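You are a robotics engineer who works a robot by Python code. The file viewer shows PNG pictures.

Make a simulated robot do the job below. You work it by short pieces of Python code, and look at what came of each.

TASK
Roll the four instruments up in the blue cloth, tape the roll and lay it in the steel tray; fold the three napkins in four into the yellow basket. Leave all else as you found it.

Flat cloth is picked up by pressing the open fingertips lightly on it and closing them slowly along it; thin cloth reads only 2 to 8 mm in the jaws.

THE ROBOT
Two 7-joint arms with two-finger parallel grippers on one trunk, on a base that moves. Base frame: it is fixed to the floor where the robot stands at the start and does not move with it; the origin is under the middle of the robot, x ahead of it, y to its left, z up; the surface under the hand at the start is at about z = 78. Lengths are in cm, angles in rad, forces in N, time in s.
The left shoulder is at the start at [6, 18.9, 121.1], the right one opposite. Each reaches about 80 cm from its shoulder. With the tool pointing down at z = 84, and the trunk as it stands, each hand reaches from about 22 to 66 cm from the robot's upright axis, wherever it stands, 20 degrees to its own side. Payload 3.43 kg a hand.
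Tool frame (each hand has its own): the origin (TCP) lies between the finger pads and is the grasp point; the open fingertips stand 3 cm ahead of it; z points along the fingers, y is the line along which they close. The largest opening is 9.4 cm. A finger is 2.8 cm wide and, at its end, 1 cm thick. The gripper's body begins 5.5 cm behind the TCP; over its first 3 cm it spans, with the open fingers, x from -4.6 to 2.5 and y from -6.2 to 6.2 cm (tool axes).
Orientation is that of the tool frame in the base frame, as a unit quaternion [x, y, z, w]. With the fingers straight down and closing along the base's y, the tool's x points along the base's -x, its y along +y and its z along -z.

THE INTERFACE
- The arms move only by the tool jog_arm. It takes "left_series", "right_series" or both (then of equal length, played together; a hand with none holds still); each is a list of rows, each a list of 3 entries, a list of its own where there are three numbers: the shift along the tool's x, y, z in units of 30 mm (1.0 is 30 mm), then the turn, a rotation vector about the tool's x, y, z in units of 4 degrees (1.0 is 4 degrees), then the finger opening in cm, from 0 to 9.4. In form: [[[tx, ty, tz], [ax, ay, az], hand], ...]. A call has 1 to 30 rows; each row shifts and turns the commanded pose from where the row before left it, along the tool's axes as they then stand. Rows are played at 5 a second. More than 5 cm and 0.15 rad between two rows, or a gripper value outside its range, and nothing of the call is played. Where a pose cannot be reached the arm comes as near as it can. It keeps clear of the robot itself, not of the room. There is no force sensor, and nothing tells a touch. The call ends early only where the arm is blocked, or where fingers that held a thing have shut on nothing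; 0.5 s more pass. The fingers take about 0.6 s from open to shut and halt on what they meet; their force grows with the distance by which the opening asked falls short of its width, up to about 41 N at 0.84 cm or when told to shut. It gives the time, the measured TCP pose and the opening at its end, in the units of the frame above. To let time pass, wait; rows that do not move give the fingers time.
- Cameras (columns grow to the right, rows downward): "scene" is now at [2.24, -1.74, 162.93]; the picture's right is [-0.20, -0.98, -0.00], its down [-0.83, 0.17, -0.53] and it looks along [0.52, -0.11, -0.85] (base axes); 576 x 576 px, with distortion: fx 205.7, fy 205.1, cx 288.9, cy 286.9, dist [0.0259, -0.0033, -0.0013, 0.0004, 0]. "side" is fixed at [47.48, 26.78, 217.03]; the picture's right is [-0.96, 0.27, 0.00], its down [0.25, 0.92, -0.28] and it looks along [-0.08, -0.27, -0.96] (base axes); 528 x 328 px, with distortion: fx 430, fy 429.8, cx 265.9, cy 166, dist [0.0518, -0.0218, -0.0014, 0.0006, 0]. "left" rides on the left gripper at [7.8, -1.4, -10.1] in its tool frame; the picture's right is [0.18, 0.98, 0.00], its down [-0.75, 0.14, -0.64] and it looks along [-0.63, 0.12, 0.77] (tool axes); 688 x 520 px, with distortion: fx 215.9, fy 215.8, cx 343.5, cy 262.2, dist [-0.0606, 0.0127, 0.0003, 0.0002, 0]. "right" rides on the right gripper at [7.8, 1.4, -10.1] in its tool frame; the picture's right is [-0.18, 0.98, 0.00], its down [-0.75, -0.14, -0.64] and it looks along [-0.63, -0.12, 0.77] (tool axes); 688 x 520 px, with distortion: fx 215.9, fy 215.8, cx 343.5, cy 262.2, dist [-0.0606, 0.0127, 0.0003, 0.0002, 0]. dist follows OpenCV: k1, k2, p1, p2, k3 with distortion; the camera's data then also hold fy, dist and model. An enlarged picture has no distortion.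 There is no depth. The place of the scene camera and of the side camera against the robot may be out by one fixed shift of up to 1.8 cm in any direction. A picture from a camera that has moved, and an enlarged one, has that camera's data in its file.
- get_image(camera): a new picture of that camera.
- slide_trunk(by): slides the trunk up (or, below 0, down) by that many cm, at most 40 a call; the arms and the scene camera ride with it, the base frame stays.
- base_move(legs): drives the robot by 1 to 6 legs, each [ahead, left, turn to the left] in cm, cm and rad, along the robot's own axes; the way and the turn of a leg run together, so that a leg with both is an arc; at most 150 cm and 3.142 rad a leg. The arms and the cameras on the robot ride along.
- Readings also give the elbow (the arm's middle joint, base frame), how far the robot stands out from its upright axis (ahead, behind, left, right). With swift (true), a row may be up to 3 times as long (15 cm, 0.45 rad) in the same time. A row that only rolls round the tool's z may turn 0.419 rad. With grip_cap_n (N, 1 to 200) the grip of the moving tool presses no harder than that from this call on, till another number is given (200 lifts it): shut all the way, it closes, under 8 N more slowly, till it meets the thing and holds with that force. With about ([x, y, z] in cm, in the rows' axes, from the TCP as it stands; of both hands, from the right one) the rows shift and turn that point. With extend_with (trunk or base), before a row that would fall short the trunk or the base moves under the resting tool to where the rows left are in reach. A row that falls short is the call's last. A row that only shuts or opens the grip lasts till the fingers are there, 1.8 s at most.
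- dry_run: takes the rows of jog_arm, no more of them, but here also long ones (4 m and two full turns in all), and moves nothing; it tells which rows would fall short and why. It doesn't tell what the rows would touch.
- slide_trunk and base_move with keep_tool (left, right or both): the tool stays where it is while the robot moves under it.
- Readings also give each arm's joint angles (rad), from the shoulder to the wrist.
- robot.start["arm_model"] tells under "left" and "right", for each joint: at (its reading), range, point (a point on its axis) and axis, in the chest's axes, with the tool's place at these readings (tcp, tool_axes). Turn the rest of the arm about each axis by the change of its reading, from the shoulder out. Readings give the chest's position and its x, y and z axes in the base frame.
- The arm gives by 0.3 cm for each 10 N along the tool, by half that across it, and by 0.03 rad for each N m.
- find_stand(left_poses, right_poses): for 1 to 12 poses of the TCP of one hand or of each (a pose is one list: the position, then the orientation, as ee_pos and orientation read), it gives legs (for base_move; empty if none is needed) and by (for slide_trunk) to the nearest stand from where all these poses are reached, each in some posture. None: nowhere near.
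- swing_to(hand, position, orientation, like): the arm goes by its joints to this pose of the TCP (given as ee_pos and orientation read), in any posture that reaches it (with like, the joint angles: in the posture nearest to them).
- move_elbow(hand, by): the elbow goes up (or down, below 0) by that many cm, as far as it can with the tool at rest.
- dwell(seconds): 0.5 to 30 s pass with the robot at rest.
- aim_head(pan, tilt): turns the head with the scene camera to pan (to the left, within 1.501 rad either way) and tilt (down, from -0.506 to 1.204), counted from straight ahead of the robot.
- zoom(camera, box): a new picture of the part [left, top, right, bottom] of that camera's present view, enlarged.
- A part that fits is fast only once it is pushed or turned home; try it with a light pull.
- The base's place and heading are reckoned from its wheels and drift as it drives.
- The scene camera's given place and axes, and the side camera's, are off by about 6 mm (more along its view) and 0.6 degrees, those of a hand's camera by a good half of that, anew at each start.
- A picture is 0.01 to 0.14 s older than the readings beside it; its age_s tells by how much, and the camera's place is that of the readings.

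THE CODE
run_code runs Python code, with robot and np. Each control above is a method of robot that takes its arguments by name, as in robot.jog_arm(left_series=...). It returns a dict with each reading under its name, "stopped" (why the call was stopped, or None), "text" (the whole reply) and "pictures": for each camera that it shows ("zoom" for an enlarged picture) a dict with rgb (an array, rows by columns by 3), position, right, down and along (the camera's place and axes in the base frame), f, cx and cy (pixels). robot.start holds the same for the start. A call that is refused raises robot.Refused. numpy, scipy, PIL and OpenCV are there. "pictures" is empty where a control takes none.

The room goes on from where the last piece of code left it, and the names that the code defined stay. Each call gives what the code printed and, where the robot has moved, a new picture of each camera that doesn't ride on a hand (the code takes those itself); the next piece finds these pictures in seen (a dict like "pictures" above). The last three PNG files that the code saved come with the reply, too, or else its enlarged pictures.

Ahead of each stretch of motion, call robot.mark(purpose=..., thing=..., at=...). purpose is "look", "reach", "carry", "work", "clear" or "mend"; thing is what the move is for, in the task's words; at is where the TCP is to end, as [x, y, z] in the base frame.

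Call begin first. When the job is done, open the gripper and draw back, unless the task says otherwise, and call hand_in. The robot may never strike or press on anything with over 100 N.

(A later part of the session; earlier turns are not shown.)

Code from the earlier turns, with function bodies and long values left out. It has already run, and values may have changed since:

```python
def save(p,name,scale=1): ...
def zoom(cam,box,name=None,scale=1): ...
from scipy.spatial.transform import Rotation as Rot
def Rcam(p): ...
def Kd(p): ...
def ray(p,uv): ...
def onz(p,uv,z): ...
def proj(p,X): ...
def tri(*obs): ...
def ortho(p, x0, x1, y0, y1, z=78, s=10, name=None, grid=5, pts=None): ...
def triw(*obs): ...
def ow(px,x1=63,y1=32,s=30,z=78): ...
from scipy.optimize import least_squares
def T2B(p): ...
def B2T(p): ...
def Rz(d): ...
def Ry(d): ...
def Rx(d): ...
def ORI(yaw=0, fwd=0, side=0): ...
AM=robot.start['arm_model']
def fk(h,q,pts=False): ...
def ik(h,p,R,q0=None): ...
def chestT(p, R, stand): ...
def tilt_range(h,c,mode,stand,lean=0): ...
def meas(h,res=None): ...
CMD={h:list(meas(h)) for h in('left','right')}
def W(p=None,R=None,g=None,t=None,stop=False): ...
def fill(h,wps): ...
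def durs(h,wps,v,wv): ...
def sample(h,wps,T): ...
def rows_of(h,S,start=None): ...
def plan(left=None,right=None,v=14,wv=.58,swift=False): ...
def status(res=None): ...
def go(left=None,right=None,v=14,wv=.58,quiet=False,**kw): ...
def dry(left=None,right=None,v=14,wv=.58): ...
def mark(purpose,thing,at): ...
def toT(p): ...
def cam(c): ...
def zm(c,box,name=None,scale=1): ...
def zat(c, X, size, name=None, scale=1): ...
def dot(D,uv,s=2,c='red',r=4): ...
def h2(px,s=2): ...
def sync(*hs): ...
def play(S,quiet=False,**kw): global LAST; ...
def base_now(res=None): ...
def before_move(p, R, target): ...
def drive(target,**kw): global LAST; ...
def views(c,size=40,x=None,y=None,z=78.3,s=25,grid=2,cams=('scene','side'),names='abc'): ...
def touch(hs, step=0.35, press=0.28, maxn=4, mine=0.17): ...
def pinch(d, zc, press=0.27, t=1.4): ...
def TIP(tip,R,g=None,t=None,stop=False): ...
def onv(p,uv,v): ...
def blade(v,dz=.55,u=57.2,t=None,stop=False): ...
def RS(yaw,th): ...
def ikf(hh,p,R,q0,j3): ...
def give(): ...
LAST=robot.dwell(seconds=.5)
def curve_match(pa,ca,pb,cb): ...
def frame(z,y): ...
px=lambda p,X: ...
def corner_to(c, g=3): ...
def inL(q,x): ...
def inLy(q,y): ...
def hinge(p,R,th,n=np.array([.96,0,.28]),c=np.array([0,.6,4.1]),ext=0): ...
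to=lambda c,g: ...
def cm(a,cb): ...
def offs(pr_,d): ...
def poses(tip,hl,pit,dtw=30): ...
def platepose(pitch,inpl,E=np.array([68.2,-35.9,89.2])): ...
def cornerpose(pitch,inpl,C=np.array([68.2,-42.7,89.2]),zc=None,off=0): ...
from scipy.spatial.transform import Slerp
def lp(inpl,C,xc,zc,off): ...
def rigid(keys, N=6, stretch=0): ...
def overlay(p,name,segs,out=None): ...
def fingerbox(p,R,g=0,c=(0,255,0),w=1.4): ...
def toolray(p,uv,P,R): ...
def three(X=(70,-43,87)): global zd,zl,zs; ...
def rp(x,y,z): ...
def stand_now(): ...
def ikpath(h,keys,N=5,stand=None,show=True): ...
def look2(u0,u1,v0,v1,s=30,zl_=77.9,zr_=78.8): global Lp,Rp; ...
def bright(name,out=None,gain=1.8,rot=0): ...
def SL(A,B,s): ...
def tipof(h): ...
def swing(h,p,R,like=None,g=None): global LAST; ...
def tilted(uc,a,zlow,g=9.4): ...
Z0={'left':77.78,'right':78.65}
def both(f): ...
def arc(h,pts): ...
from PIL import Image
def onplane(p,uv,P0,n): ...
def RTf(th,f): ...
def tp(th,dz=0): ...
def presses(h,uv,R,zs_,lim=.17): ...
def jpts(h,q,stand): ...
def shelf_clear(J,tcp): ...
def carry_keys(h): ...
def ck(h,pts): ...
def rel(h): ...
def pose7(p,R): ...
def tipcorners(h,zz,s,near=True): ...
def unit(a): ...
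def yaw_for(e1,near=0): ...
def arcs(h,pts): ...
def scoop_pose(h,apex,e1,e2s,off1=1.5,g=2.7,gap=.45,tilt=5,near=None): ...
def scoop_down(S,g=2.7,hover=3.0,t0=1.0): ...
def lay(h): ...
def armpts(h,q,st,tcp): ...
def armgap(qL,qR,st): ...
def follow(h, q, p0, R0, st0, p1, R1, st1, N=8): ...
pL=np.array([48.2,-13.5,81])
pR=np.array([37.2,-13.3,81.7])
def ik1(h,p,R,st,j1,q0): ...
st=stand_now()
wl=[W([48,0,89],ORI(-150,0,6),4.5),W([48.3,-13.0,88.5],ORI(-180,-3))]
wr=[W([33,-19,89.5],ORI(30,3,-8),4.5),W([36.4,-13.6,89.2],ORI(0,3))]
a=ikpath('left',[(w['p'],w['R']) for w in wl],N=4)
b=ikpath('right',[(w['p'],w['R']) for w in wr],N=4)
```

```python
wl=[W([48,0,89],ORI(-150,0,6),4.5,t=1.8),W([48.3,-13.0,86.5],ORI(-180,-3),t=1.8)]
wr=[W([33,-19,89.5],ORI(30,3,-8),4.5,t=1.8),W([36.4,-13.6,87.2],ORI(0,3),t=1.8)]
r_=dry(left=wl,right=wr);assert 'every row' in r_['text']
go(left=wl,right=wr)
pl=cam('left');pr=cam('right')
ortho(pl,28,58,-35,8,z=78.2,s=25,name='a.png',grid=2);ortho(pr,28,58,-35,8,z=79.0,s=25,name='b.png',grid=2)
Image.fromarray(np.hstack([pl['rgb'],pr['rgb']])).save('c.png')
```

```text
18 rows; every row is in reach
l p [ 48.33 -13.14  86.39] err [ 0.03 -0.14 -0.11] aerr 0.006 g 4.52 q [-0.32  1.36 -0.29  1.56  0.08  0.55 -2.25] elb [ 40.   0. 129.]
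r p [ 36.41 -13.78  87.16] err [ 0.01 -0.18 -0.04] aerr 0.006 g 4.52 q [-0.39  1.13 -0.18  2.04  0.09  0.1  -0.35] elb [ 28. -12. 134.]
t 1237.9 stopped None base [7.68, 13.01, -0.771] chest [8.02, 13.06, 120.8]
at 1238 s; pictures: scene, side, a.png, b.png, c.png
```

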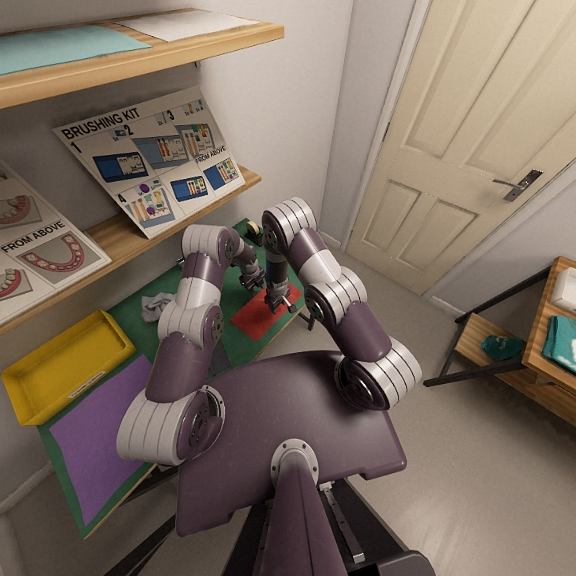

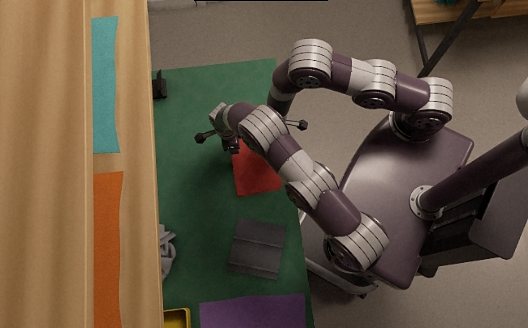

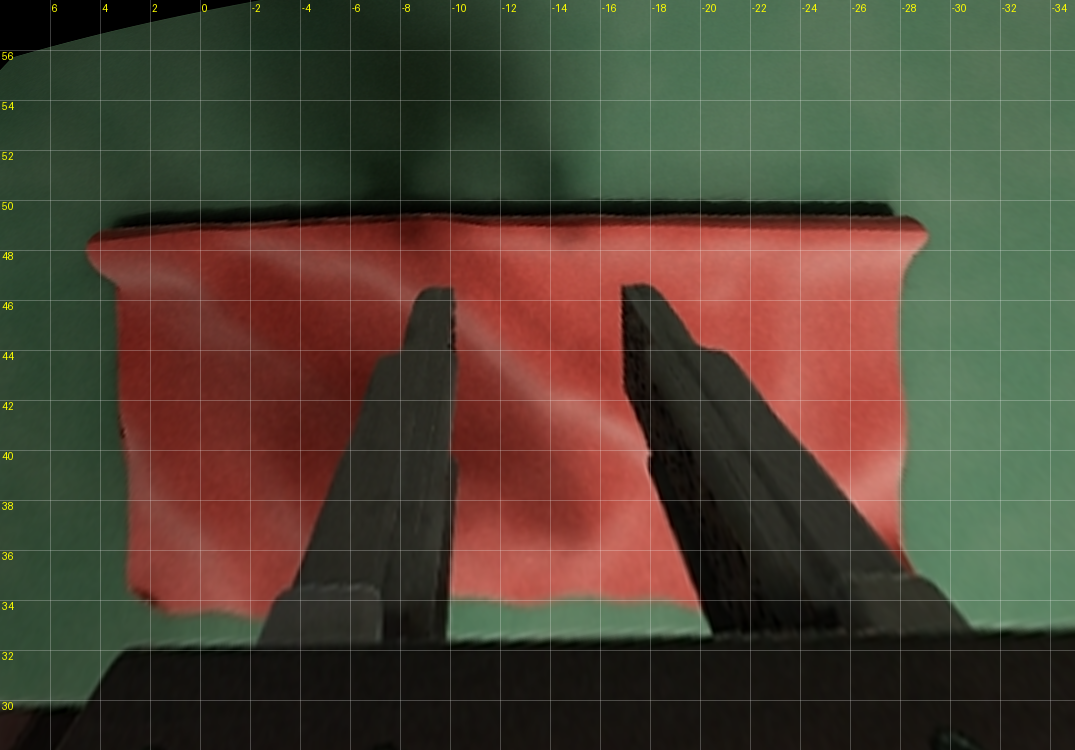

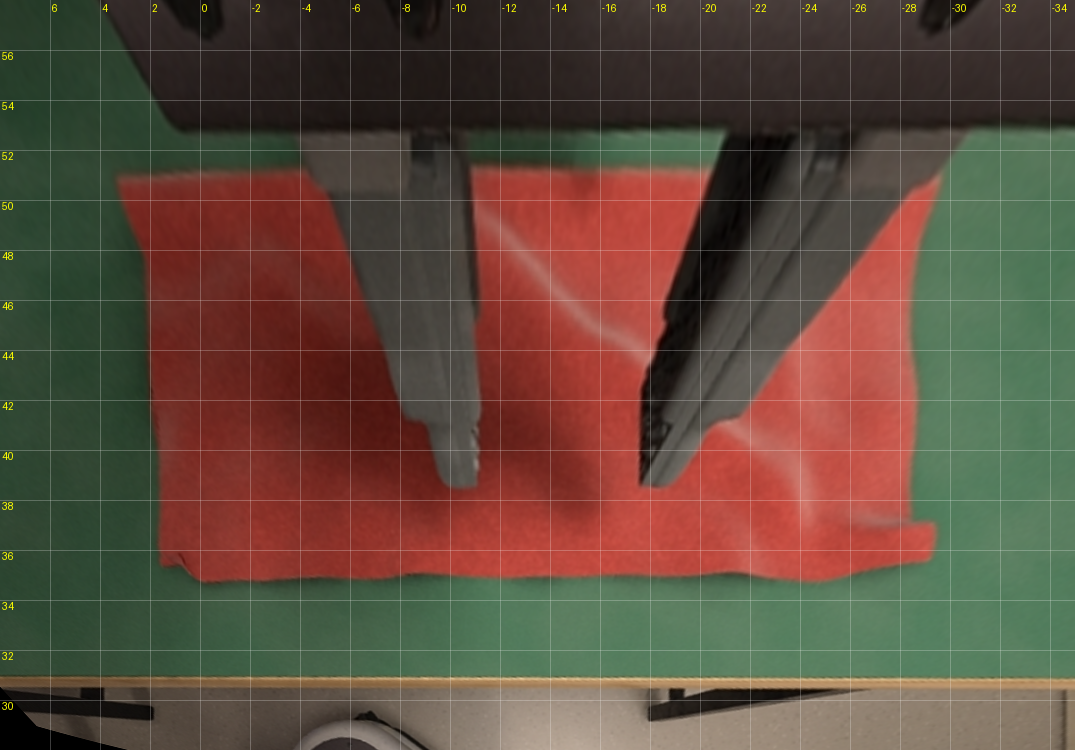

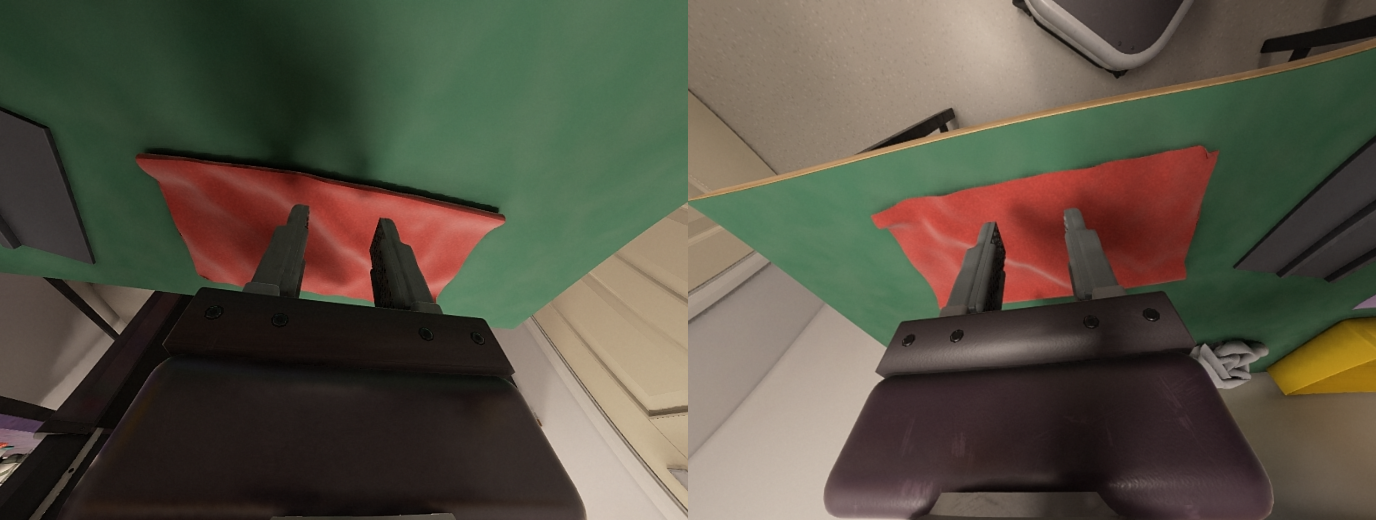

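```python
RL,RR=ORI(-180,-2),ORI(0,2)
wl=[TIP([47.7,-12.5,Z0['left']+2.2],RL,4.5,t=.8),TIP([47.7,-12.5,Z0['left']+.35],RL,t=.8),W(t=.2)]
wr=[TIP([36.9,-13.35,Z0['right']+2.2],RR,4.5,t=.8),TIP([36.9,-13.35,Z0['right']+.35],RR,t=.8),W(t=.2)]
r_=dry(left=wl,right=wr);assert 'every row' in r_['text']
go(left=wl,right=wr)
zc=touch(['left','right'],step=.25,maxn=5)
status()
pl=cam('left');pr=cam('right')
Image.fromarray(np.hstack([pl['rgb'],pr['rgb']])).save('c.png')
```

```text
9 rows; every row is in reach
l p [ 47.79 -12.61  81.12] err [-0.02 -0.11 -0.01] aerr 0.005 g 4.52 q [-0.33  1.46 -0.25  1.49  0.06  0.46 -2.22] elb [ 40.  -1. 125.]
r p [ 36.83 -13.49  81.93] err [ 0.04 -0.14 -0.07] aerr 0.004 g 4.52 q [-0.4   1.28 -0.16  1.91  0.1   0.07 -0.34] elb [ 30. -12. 129.]
t 1239.9 stopped None base [7.68, 13.01, -0.771] chest [8.01, 13.06, 120.8]
touch {'left': 80.82, 'right': 81.73} {'left': 0.19, 'right': 0.23}
l p [ 47.8  -12.64  80.82] err [-0.   -0.14  0.19] aerr 0.006 g 4.52 q [-0.33  1.48 -0.25  1.48  0.05  0.46 -2.22] elb [ 40.  -0. 124.]
r p [ 36.86 -13.45  81.73] err [ 0.06 -0.1   0.23] aerr 0.004 g 4.52 q [-0.4   1.29 -0.16  1.9   0.1   0.07 -0.34] elb [ 30. -12. 129.]
t 1241.3 stopped None base [7.68, 13.01, -0.771] chest [7.94, 13.13, 120.82]
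at 1242 s; pictures: scene, side, c.png
```

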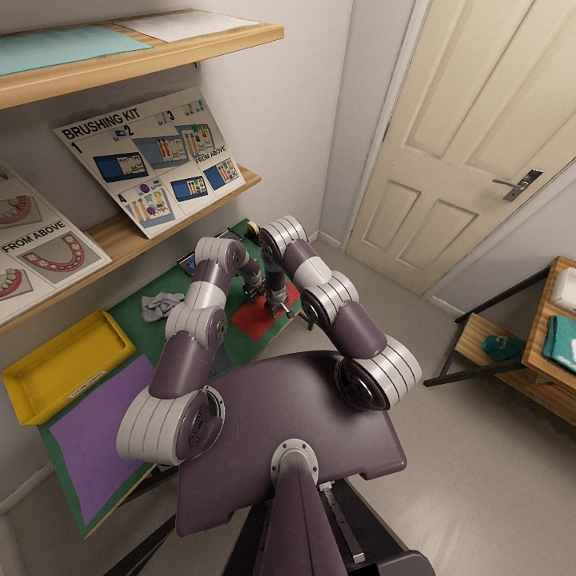

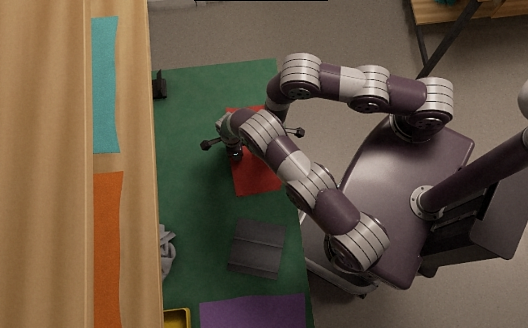

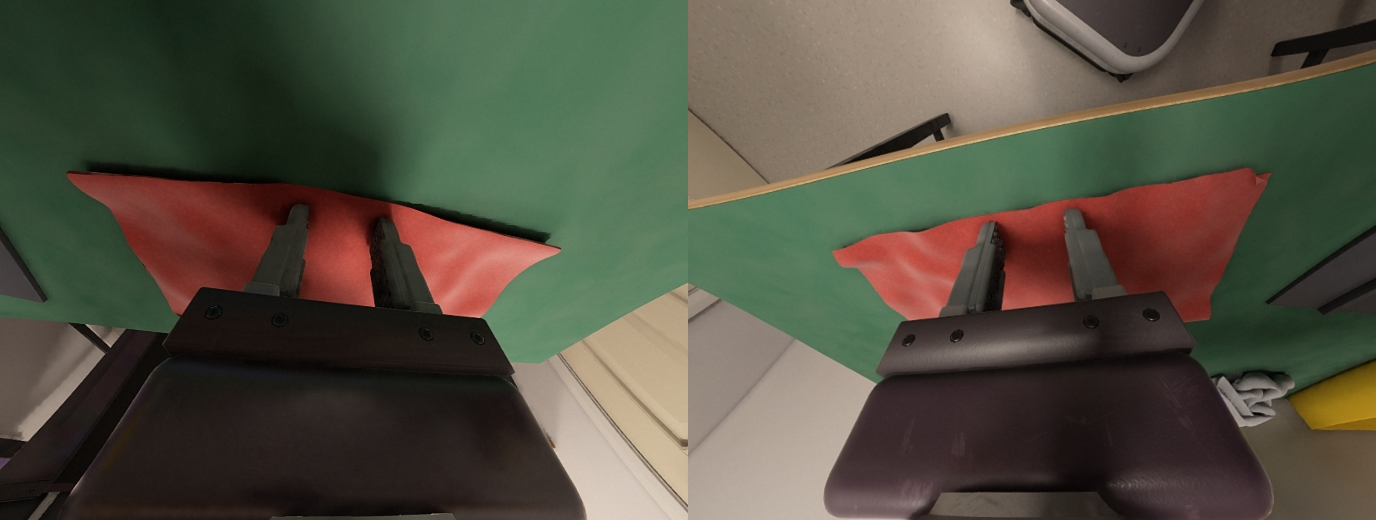

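```python
pinch({'left':[0,0],'right':[0,0]},zc,press=.25,t=2.0)
def look2(hs=('left','right'),name='c.png',box=(224,150,464,330),sc=1):
    ims=[np.array(Image.fromarray(robot.zoom(camera=h,box=list(box))['pictures']['zoom']['rgb'])) for h in hs]
    Image.fromarray(np.hstack(ims)).save(name)
look2()
pl=cam('left');pr=cam('right')
Image.fromarray(np.hstack([pl['rgb'],pr['rgb']])).save('b.png')
```

```text
l p [ 47.76 -12.7   80.81] err [-0.05 -0.2   0.24] aerr 0.006 g 0.17 q [-0.33  1.48 -0.25  1.47  0.05  0.46 -2.22] elb [ 40.  -1. 124.]
r p [ 36.85 -13.45  81.73] err [ 0.05 -0.1   0.25] aerr 0.005 g 0.2 q [-0.4   1.29 -0.15  1.9   0.13  0.07 -0.37] elb [ 30. -12. 129.]
t 1247.0 stopped None base [7.68, 13.01, -0.771] chest [7.9, 13.15, 120.8]
at 1247 s; pictures: scene, side, c.png, b.png
```

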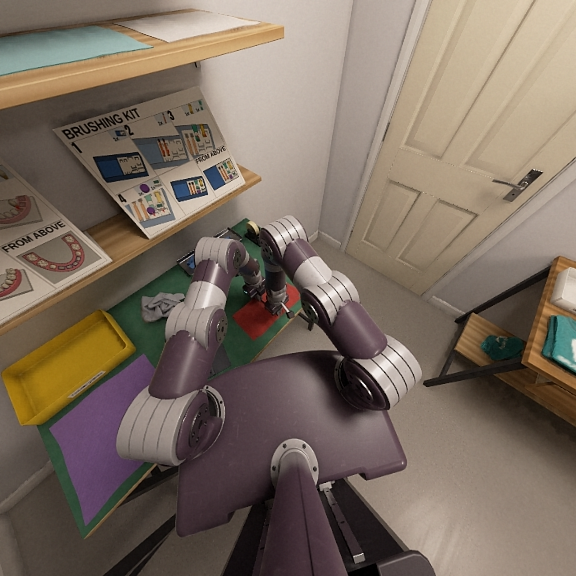

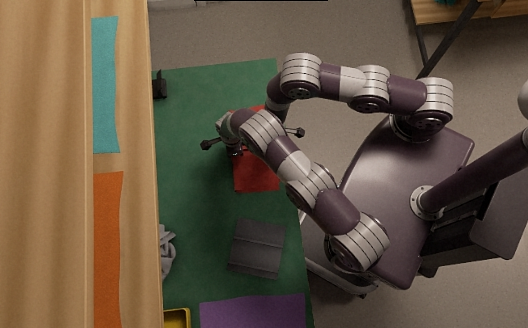

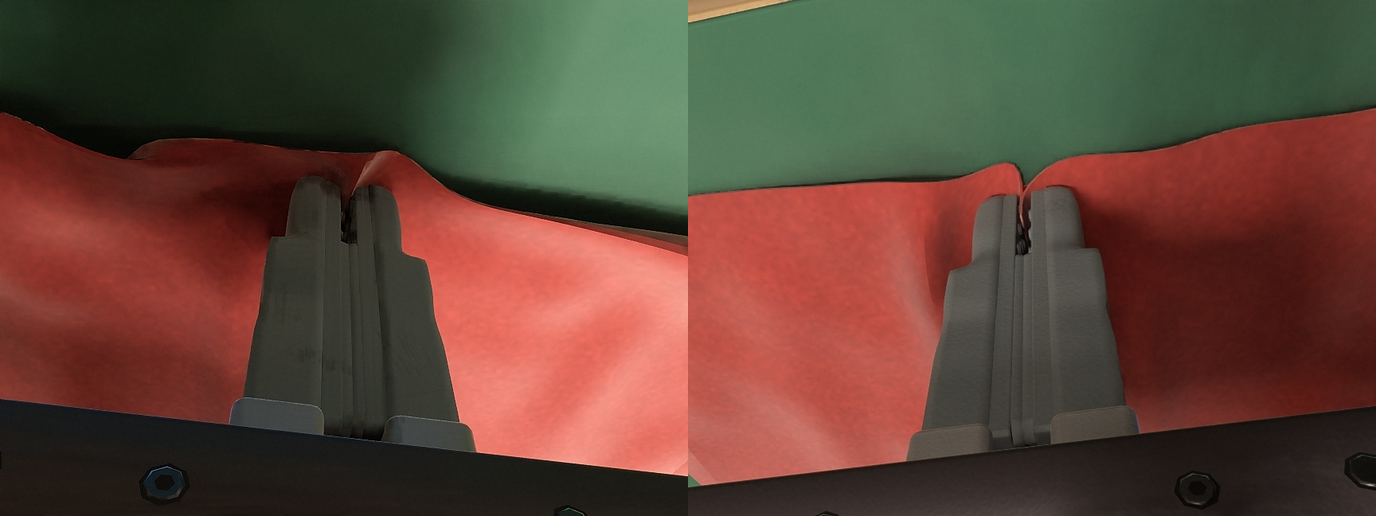

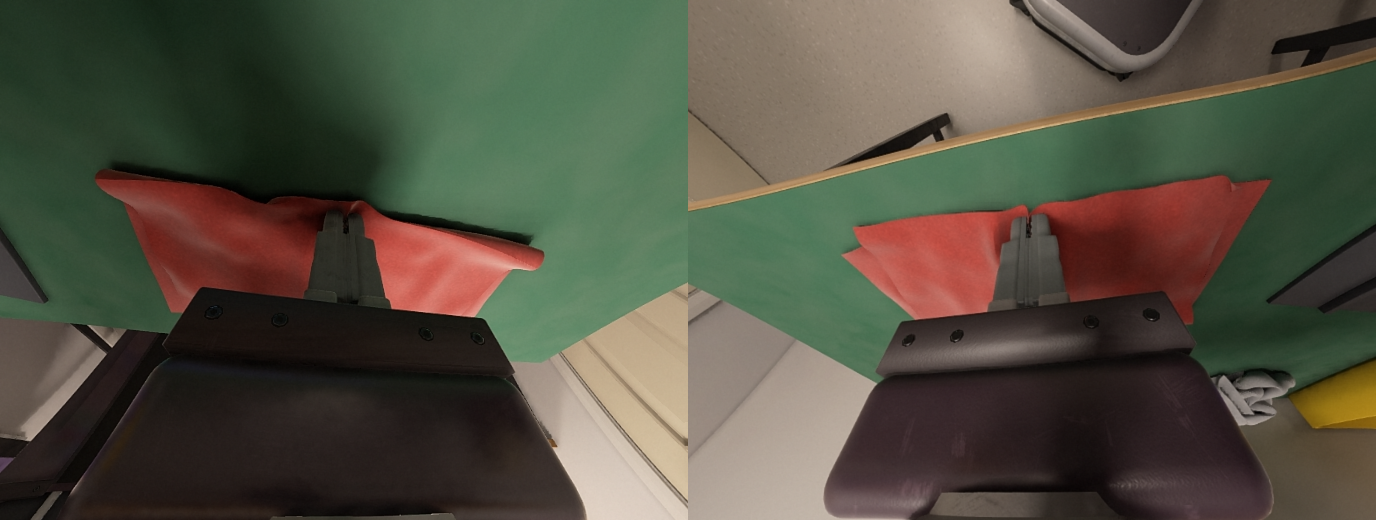

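```python
ortho(pr,31,47,-32,5,z=78.85,s=36,name='a.png',grid=1)
z1=zat('right',[36.3,-13.4,78.8],8,'b.png')
ortho(pl,40,54,-32,6,z=78.0,s=36,name='c.png',grid=1)
```

```text
at 1247 s; pictures: a.png, b.png, c.png
```

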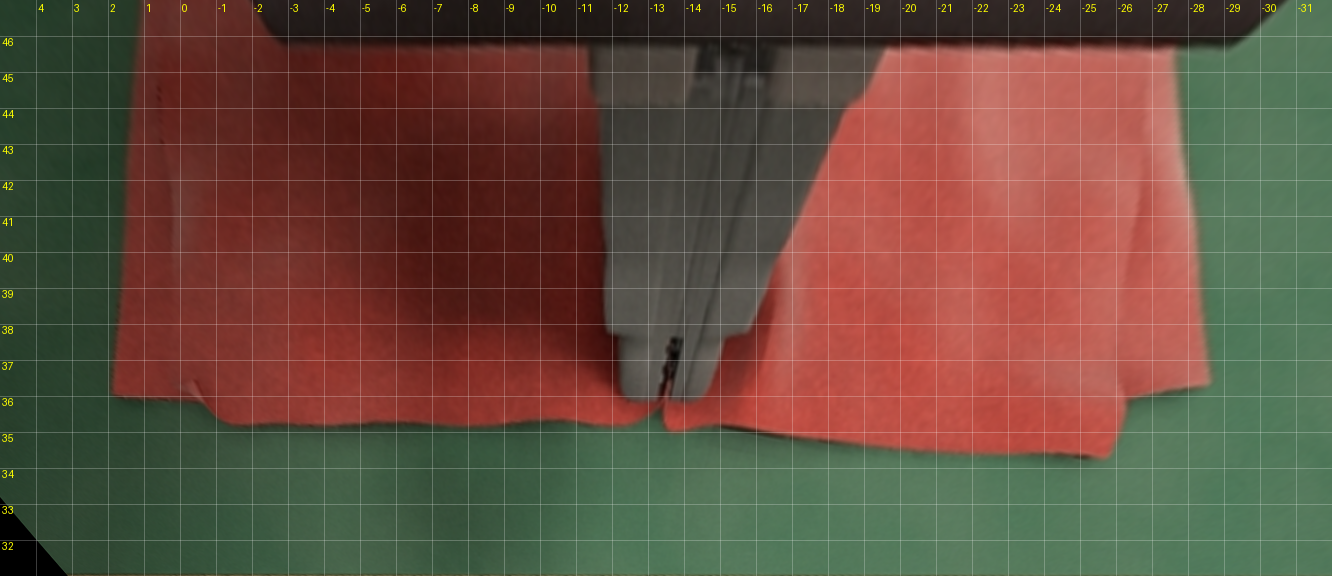

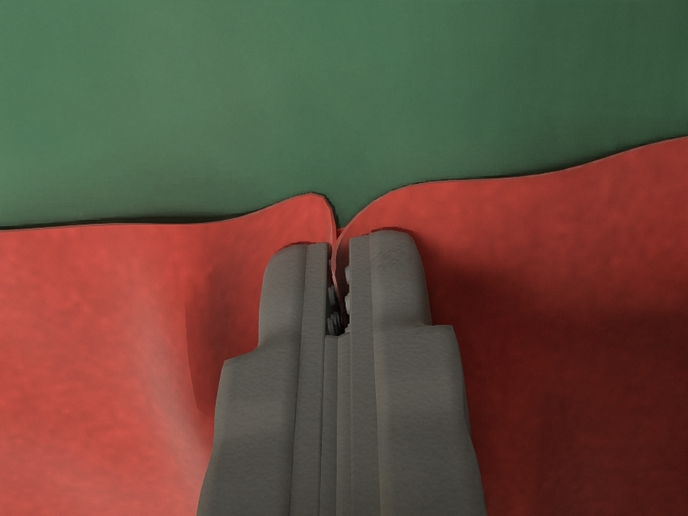

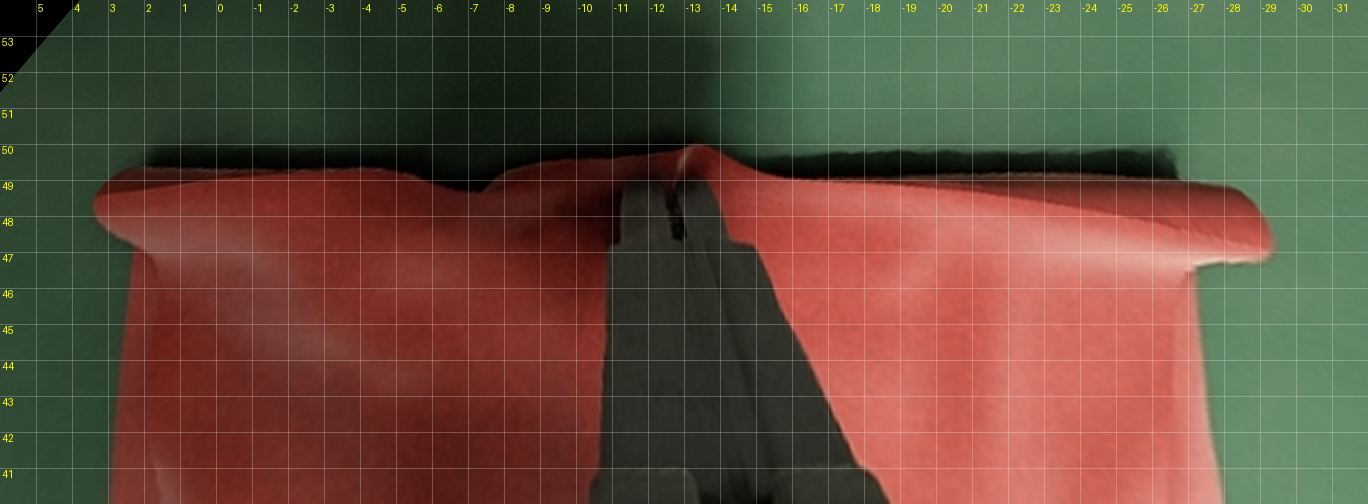

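```python
mark('mend','red napkin',[38.7,-13.4,82])
w={h:[W(np.r_[CMD[h][0][:2],zc[h]+.25],t=.4),W(np.r_[CMD[h][0][:2]+[1.8,0],zc[h]+.2],t=1.0),W(np.r_[CMD[h][0][:2]+[1.8,0],zc[h]+(.1 if h=='left' else -.1)],t=.4)] for h in ('left','right')}
r_=dry(**w);assert 'every row' in r_['text']
go(**w)
pl=cam('left');pr=cam('right')
ortho(pr,31,47,-32,5,z=78.85,s=36,name='a.png',grid=1)
z1=zat('right',[37,-13.4,78.8],9,'b.png')
ortho(pl,42,56,-32,6,z=78.0,s=36,name='c.png',grid=1)
```

```text
9 rows; every row is in reach
l p [ 49.57 -12.66  80.94] err [-0.03 -0.16  0.02] aerr 0.004 g 0.17 q [-0.3   1.49 -0.25  1.42  0.05  0.5  -2.25] elb [ 41.  -0. 124.]
r p [ 38.62 -13.44  81.78] err [ 0.03 -0.09  0.15] aerr 0.006 g 0.2 q [-0.41  1.31 -0.17  1.83  0.07  0.13 -0.29] elb [ 30. -12. 128.]
t 1249.0 stopped None base [7.68, 13.01, -0.771] chest [7.98, 13.1, 120.81]
at 1249 s; pictures: scene, side, a.png, b.png, c.png
```

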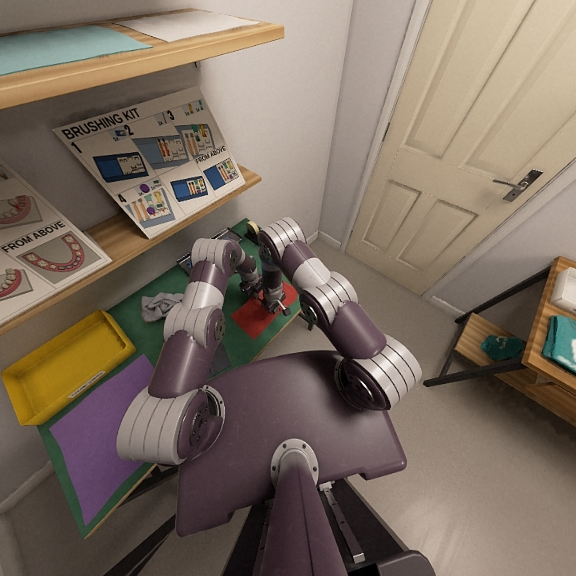

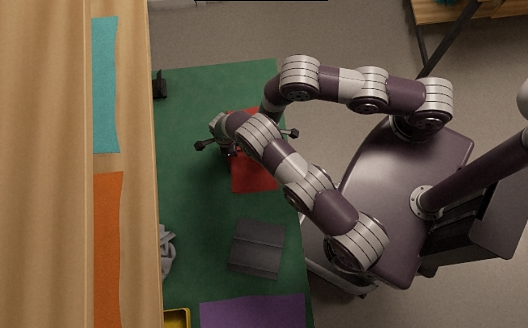

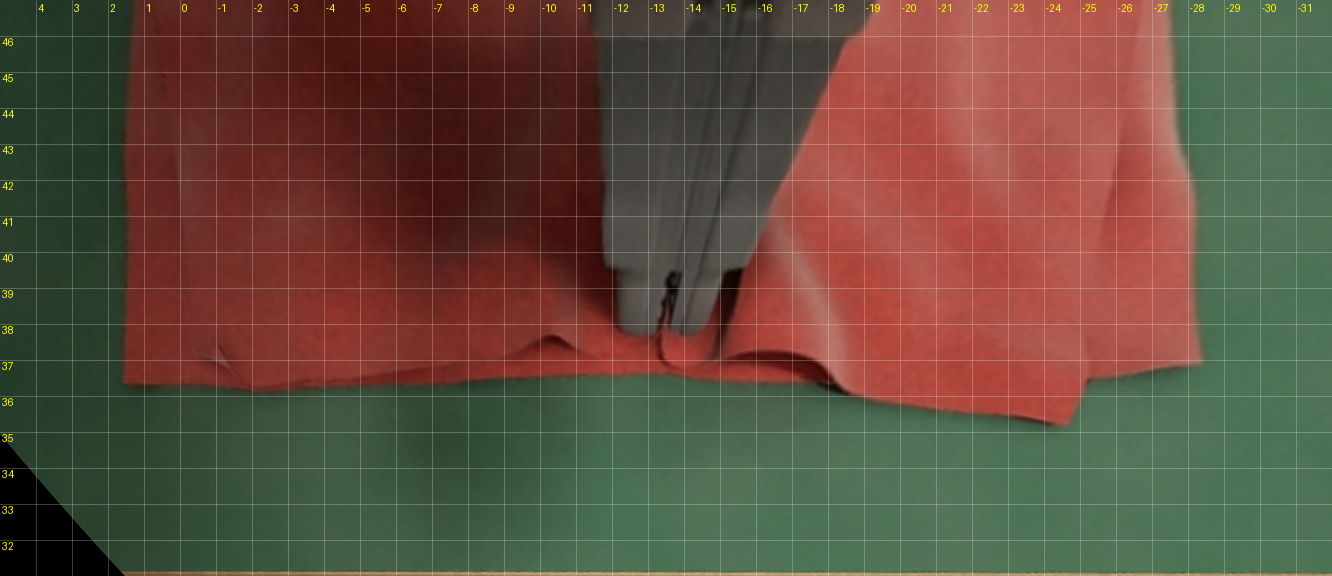

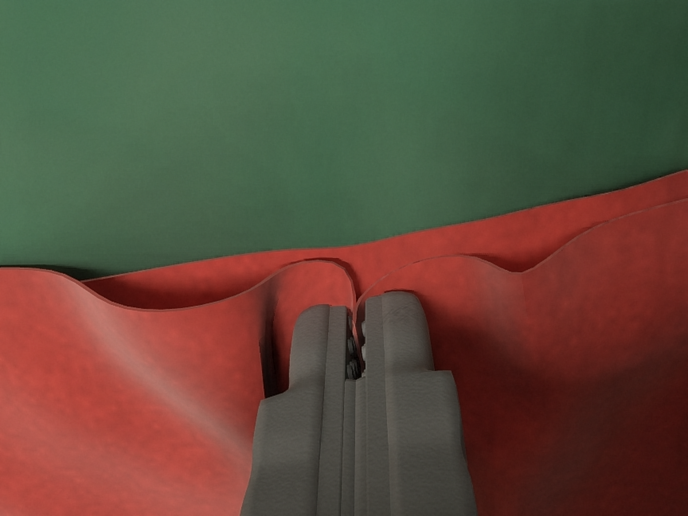

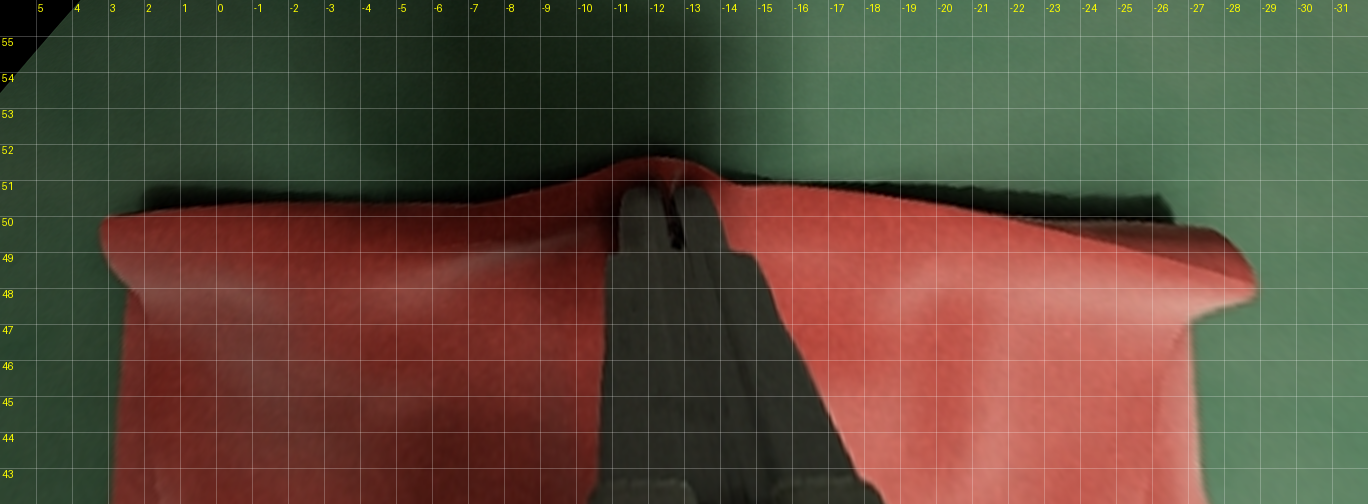

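```python
p=CMD['right'][0].copy()
RR=ORI(0,6)
wr=[W(p+[.5,0,0],None,1.0,t=.6),W(p+[1.2,0,0],None,5.0,t=1.4,stop=True),W(p+[1.0,0,1.3],t=.6),TIP([37.5,-13.35,Z0['right']+1.3],RR,t=.8)]
r_=dry(right=wr);assert 'every row' in r_['text']
go(right=wr)
pr=cam('right')
ortho(pr,31,47,-32,5,z=78.85,s=36,name='a.png',grid=1)
z1=zat('right',[37,-13.4,78.8],10,'b.png')
```

```text
17 rows; every row is in reach
l p [ 49.59 -12.66  80.92] err [-0.01 -0.16  0.  ] aerr 0.004 g 0.17 q [-0.3   1.47 -0.2   1.4   0.05  0.5  -2.25] elb [ 41.  -0. 124.]
r p [ 37.18 -13.48  82.93] err [-0.01 -0.13 -0.  ] aerr 0.006 g 5.05 q [-0.39  1.    0.34  1.68  0.9   0.04 -1.14] elb [ 28. -12. 130.]
t 1253.6 stopped None base [7.68, 13.01, -0.771] chest [7.98, 13.06, 120.86]
at 1254 s; pictures: scene, side, a.png, b.png
```

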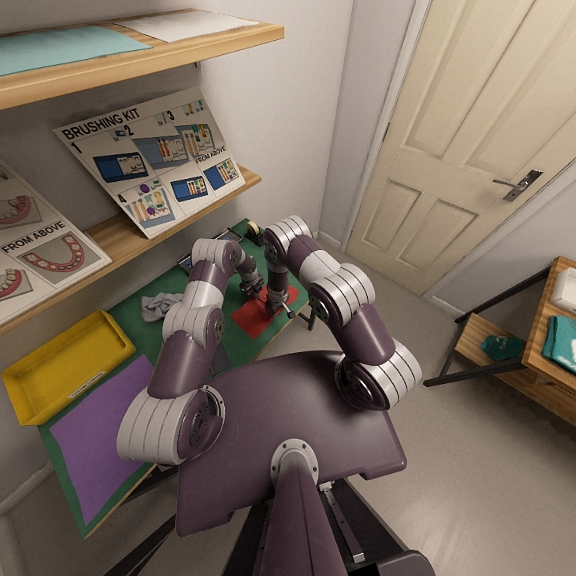

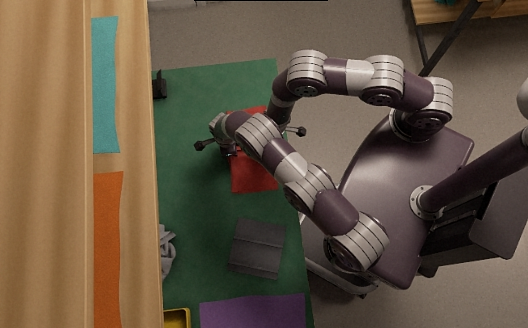

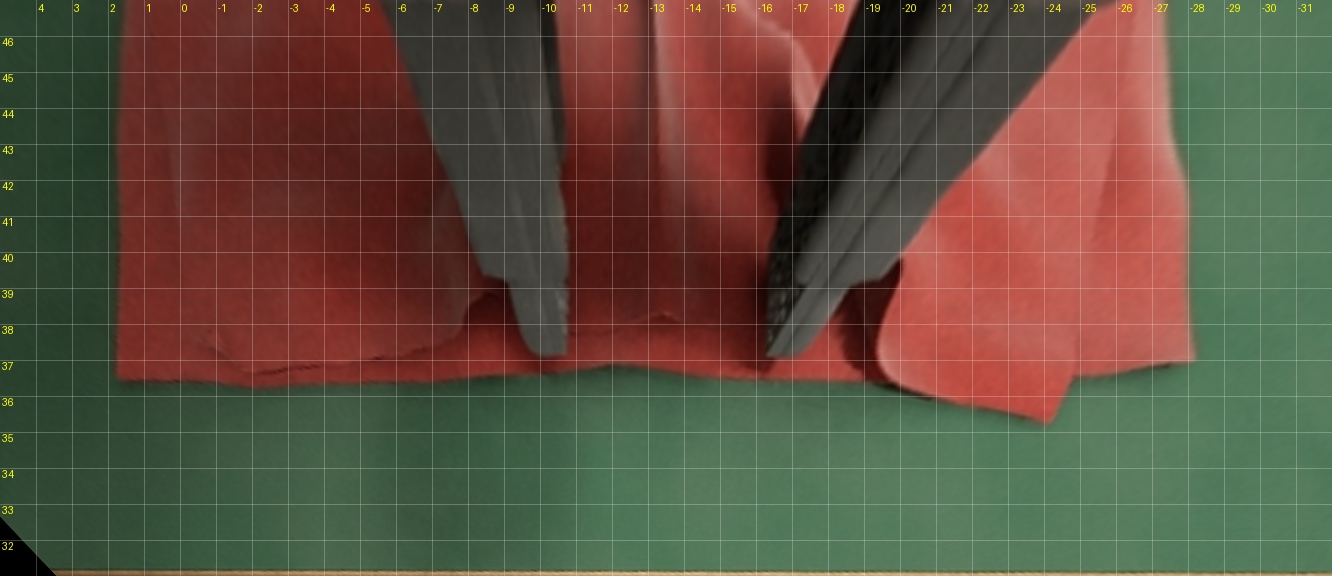

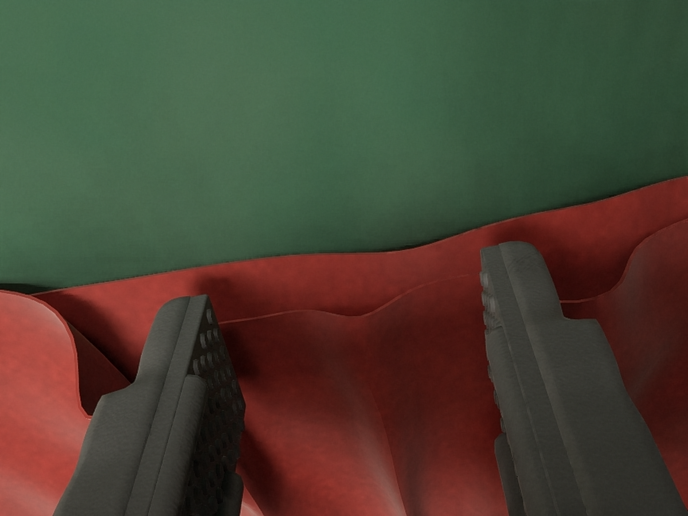

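```python
RR=ORI(0,5)
wr=[TIP([37.75,-13.3,Z0['right']+.2],RR,5.0,t=.8),W(t=.2)]
r_=dry(right=wr);assert 'every row' in r_['text']
go(right=wr,quiet=True)
zr=touch(['right'],step=.22,maxn=4)
z1=zat('right',[37,-13.4,78.8],10,'a.png')
pinch({'right':[0,0]},zr,press=.25,t=2.0)
pr=cam('right')
ortho(pr,31,47,-32,5,z=78.85,s=36,name='c.png',grid=1)
z1=zat('right',[37,-13.4,78.8],10,'b.png')
```

```text
5 rows; every row is in reach
touch {'right': 81.74} {'right': 0.34}
STOPPED rows 0 14 stopped in row 11 (right hand): the held thing left the tool; the commanded pose is now the measured one []
l p [ 49.59 -12.65  80.92] err [-0.01 -0.15  0.  ] aerr 0.004 g 0.17 q [-0.3   1.47 -0.2   1.4   0.05  0.5  -2.25] elb [ 41.  -0. 124.]
r p [ 37.52 -13.44  81.77] err [ 0.03 -0.14  0.28] aerr 0.007 g 0.26 q [-0.4   1.2   0.02  1.82  0.82  0.03 -1.06] elb [ 30. -12. 129.]
t 1261.6 stopped stopped in row 11 (right hand): the held thing left the tool; the commanded pose is now the measured one base [7.68, 13.01, -0.771] chest [7.98, 13.05, 120.85]
Traceback (most recent call last):
  File "code393", line 7, in <module>
    pinch({'right':[0,0]},zr,press=.25,t=2.0)
    ~~~~~^^^^^^^^^^^^^^^^^^^^^^^^^^^^^^^^^^^^
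  File "code37", line 20, in pinch
    go(**w)
    ~~^^^^^
  File "code11", line 82, in go
    return play(plan(left,right,v,wv,kw.get('swift',False)),quiet,**kw)
  File "code24", line 12, in play
    raise RuntimeError('stopped')
RuntimeError: stopped
at 1262 s; pictures: scene, side, a.png
```

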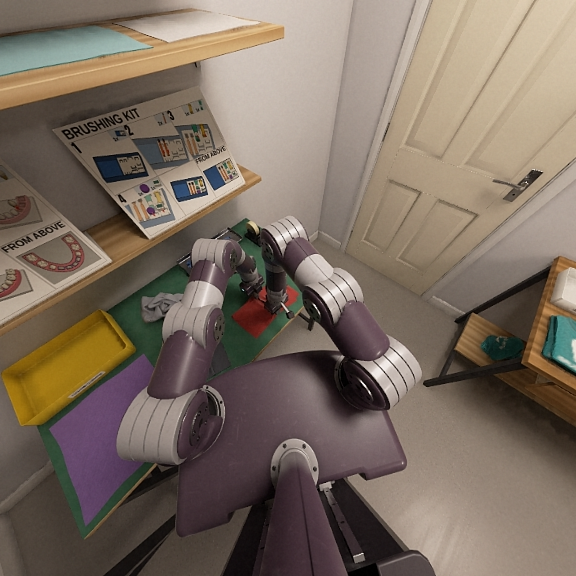

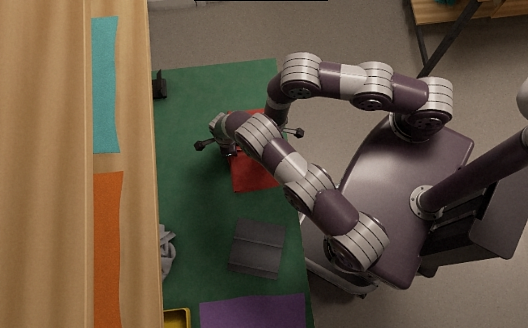

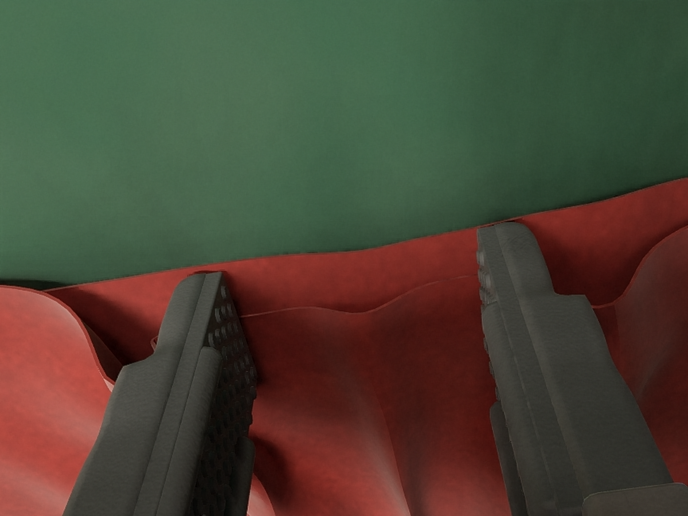

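```python
CMD['right'][2]=0
pr=cam('right')
ortho(pr,31,47,-32,5,z=78.85,s=36,name='c.png',grid=1)
z1=zat('right',[37.3,-13.4,78.8],7,'b.png')
print(LAST['text'])
```

```text
t: 1261.6
left_ee_pos: [47.38, -19.35, 80.92]
left_orientation: [0.997, -0.07, -0.016, -0.002]
left_grip_width: 0.17
left_joint angles: [-0.3, 1.47, -0.204, 1.395, 0.051, 0.501, -2.25]
left_elbow: [40.49, -5.62, 123.9]
right_ee_pos: [35.32, -18.47, 81.77]
right_orientation: [0.07, 0.997, 0.0, 0.043]
right_grip_width: 0.26
right_joint angles: [-0.396, 1.201, 0.019, 1.817, 0.824, 0.033, -1.061]
right_elbow: [27.6, -15.91, 128.89]
right joints allow a turn about the tool's z of: [4.538, -2.618]
trunk travel left (down, up): [-78.1, 20.9]
robot x, y, heading: [7.68, 13.01, -0.771]
stands out: [60.0, 26.0, 27.0, 28.0]
chest position: [7.98, 13.05, 120.85]
chest axes: [[0.7141, -0.7, -0.0022], [0.7, 0.7141, 0.0], [0.0016, -0.0016, 1.0]]
head pan, tilt: [-0.204, 1.012]
stopped in row 11 (right hand): the held thing left the tool; the commanded pose is now the measured one
at 1262 s; pictures: c.png, b.png
```

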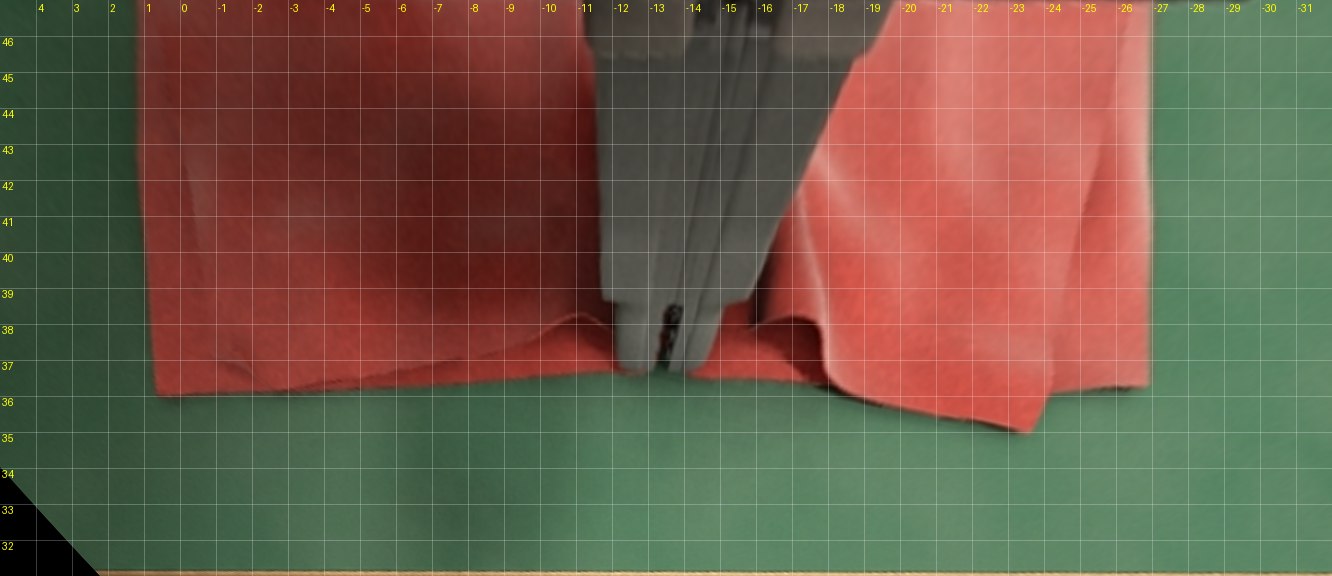

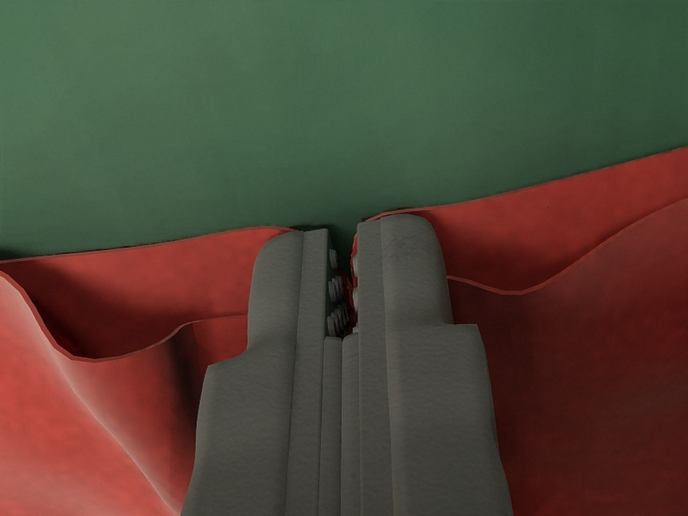

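```python
mark('work','red napkin',[43,-13,98])
pL0=CMD['left'][0].copy();pR0=CMD['right'][0].copy()
wl=[W(None,None,0,t=.4),W(pL0+[-.2,0,6],t=1.6)]
wr=[W(None,None,0,t=.4),W(pR0+[0,0,6.05],ORI(0,3,-3),t=1.6)]
r_=dry(left=wl,right=wr);assert 'every row' in r_['text']
go(left=wl,right=wr)
pl=cam('left');pr=cam('right')
Image.fromarray(np.hstack([pl['rgb'],pr['rgb']])).save('b.png');look2(box=(194,130,494,355))
zat('scene',[43,-13,81],45,'a.png');
```

```text
10 rows; every row is in reach
l p [ 49.34 -12.7   86.93] err [-0.06 -0.2   0.01] aerr 0.004 g 0.17 q [-0.3   1.27 -0.15  1.5   0.05  0.54 -2.24] elb [ 40.   1. 129.]
r p [ 37.48 -13.45  87.75] err [-0.04 -0.01 -0.07] aerr 0.017 g 0.26 q [-0.43  1.17 -0.28  2.08  2.79 -0.1  -3.  ] elb [ 28. -11. 134.]
t 1265.1 stopped None base [7.68, 13.01, -0.771] chest [8.0, 13.05, 120.84]
at 1265 s; pictures: scene, side, b.png, c.png, a.png
```

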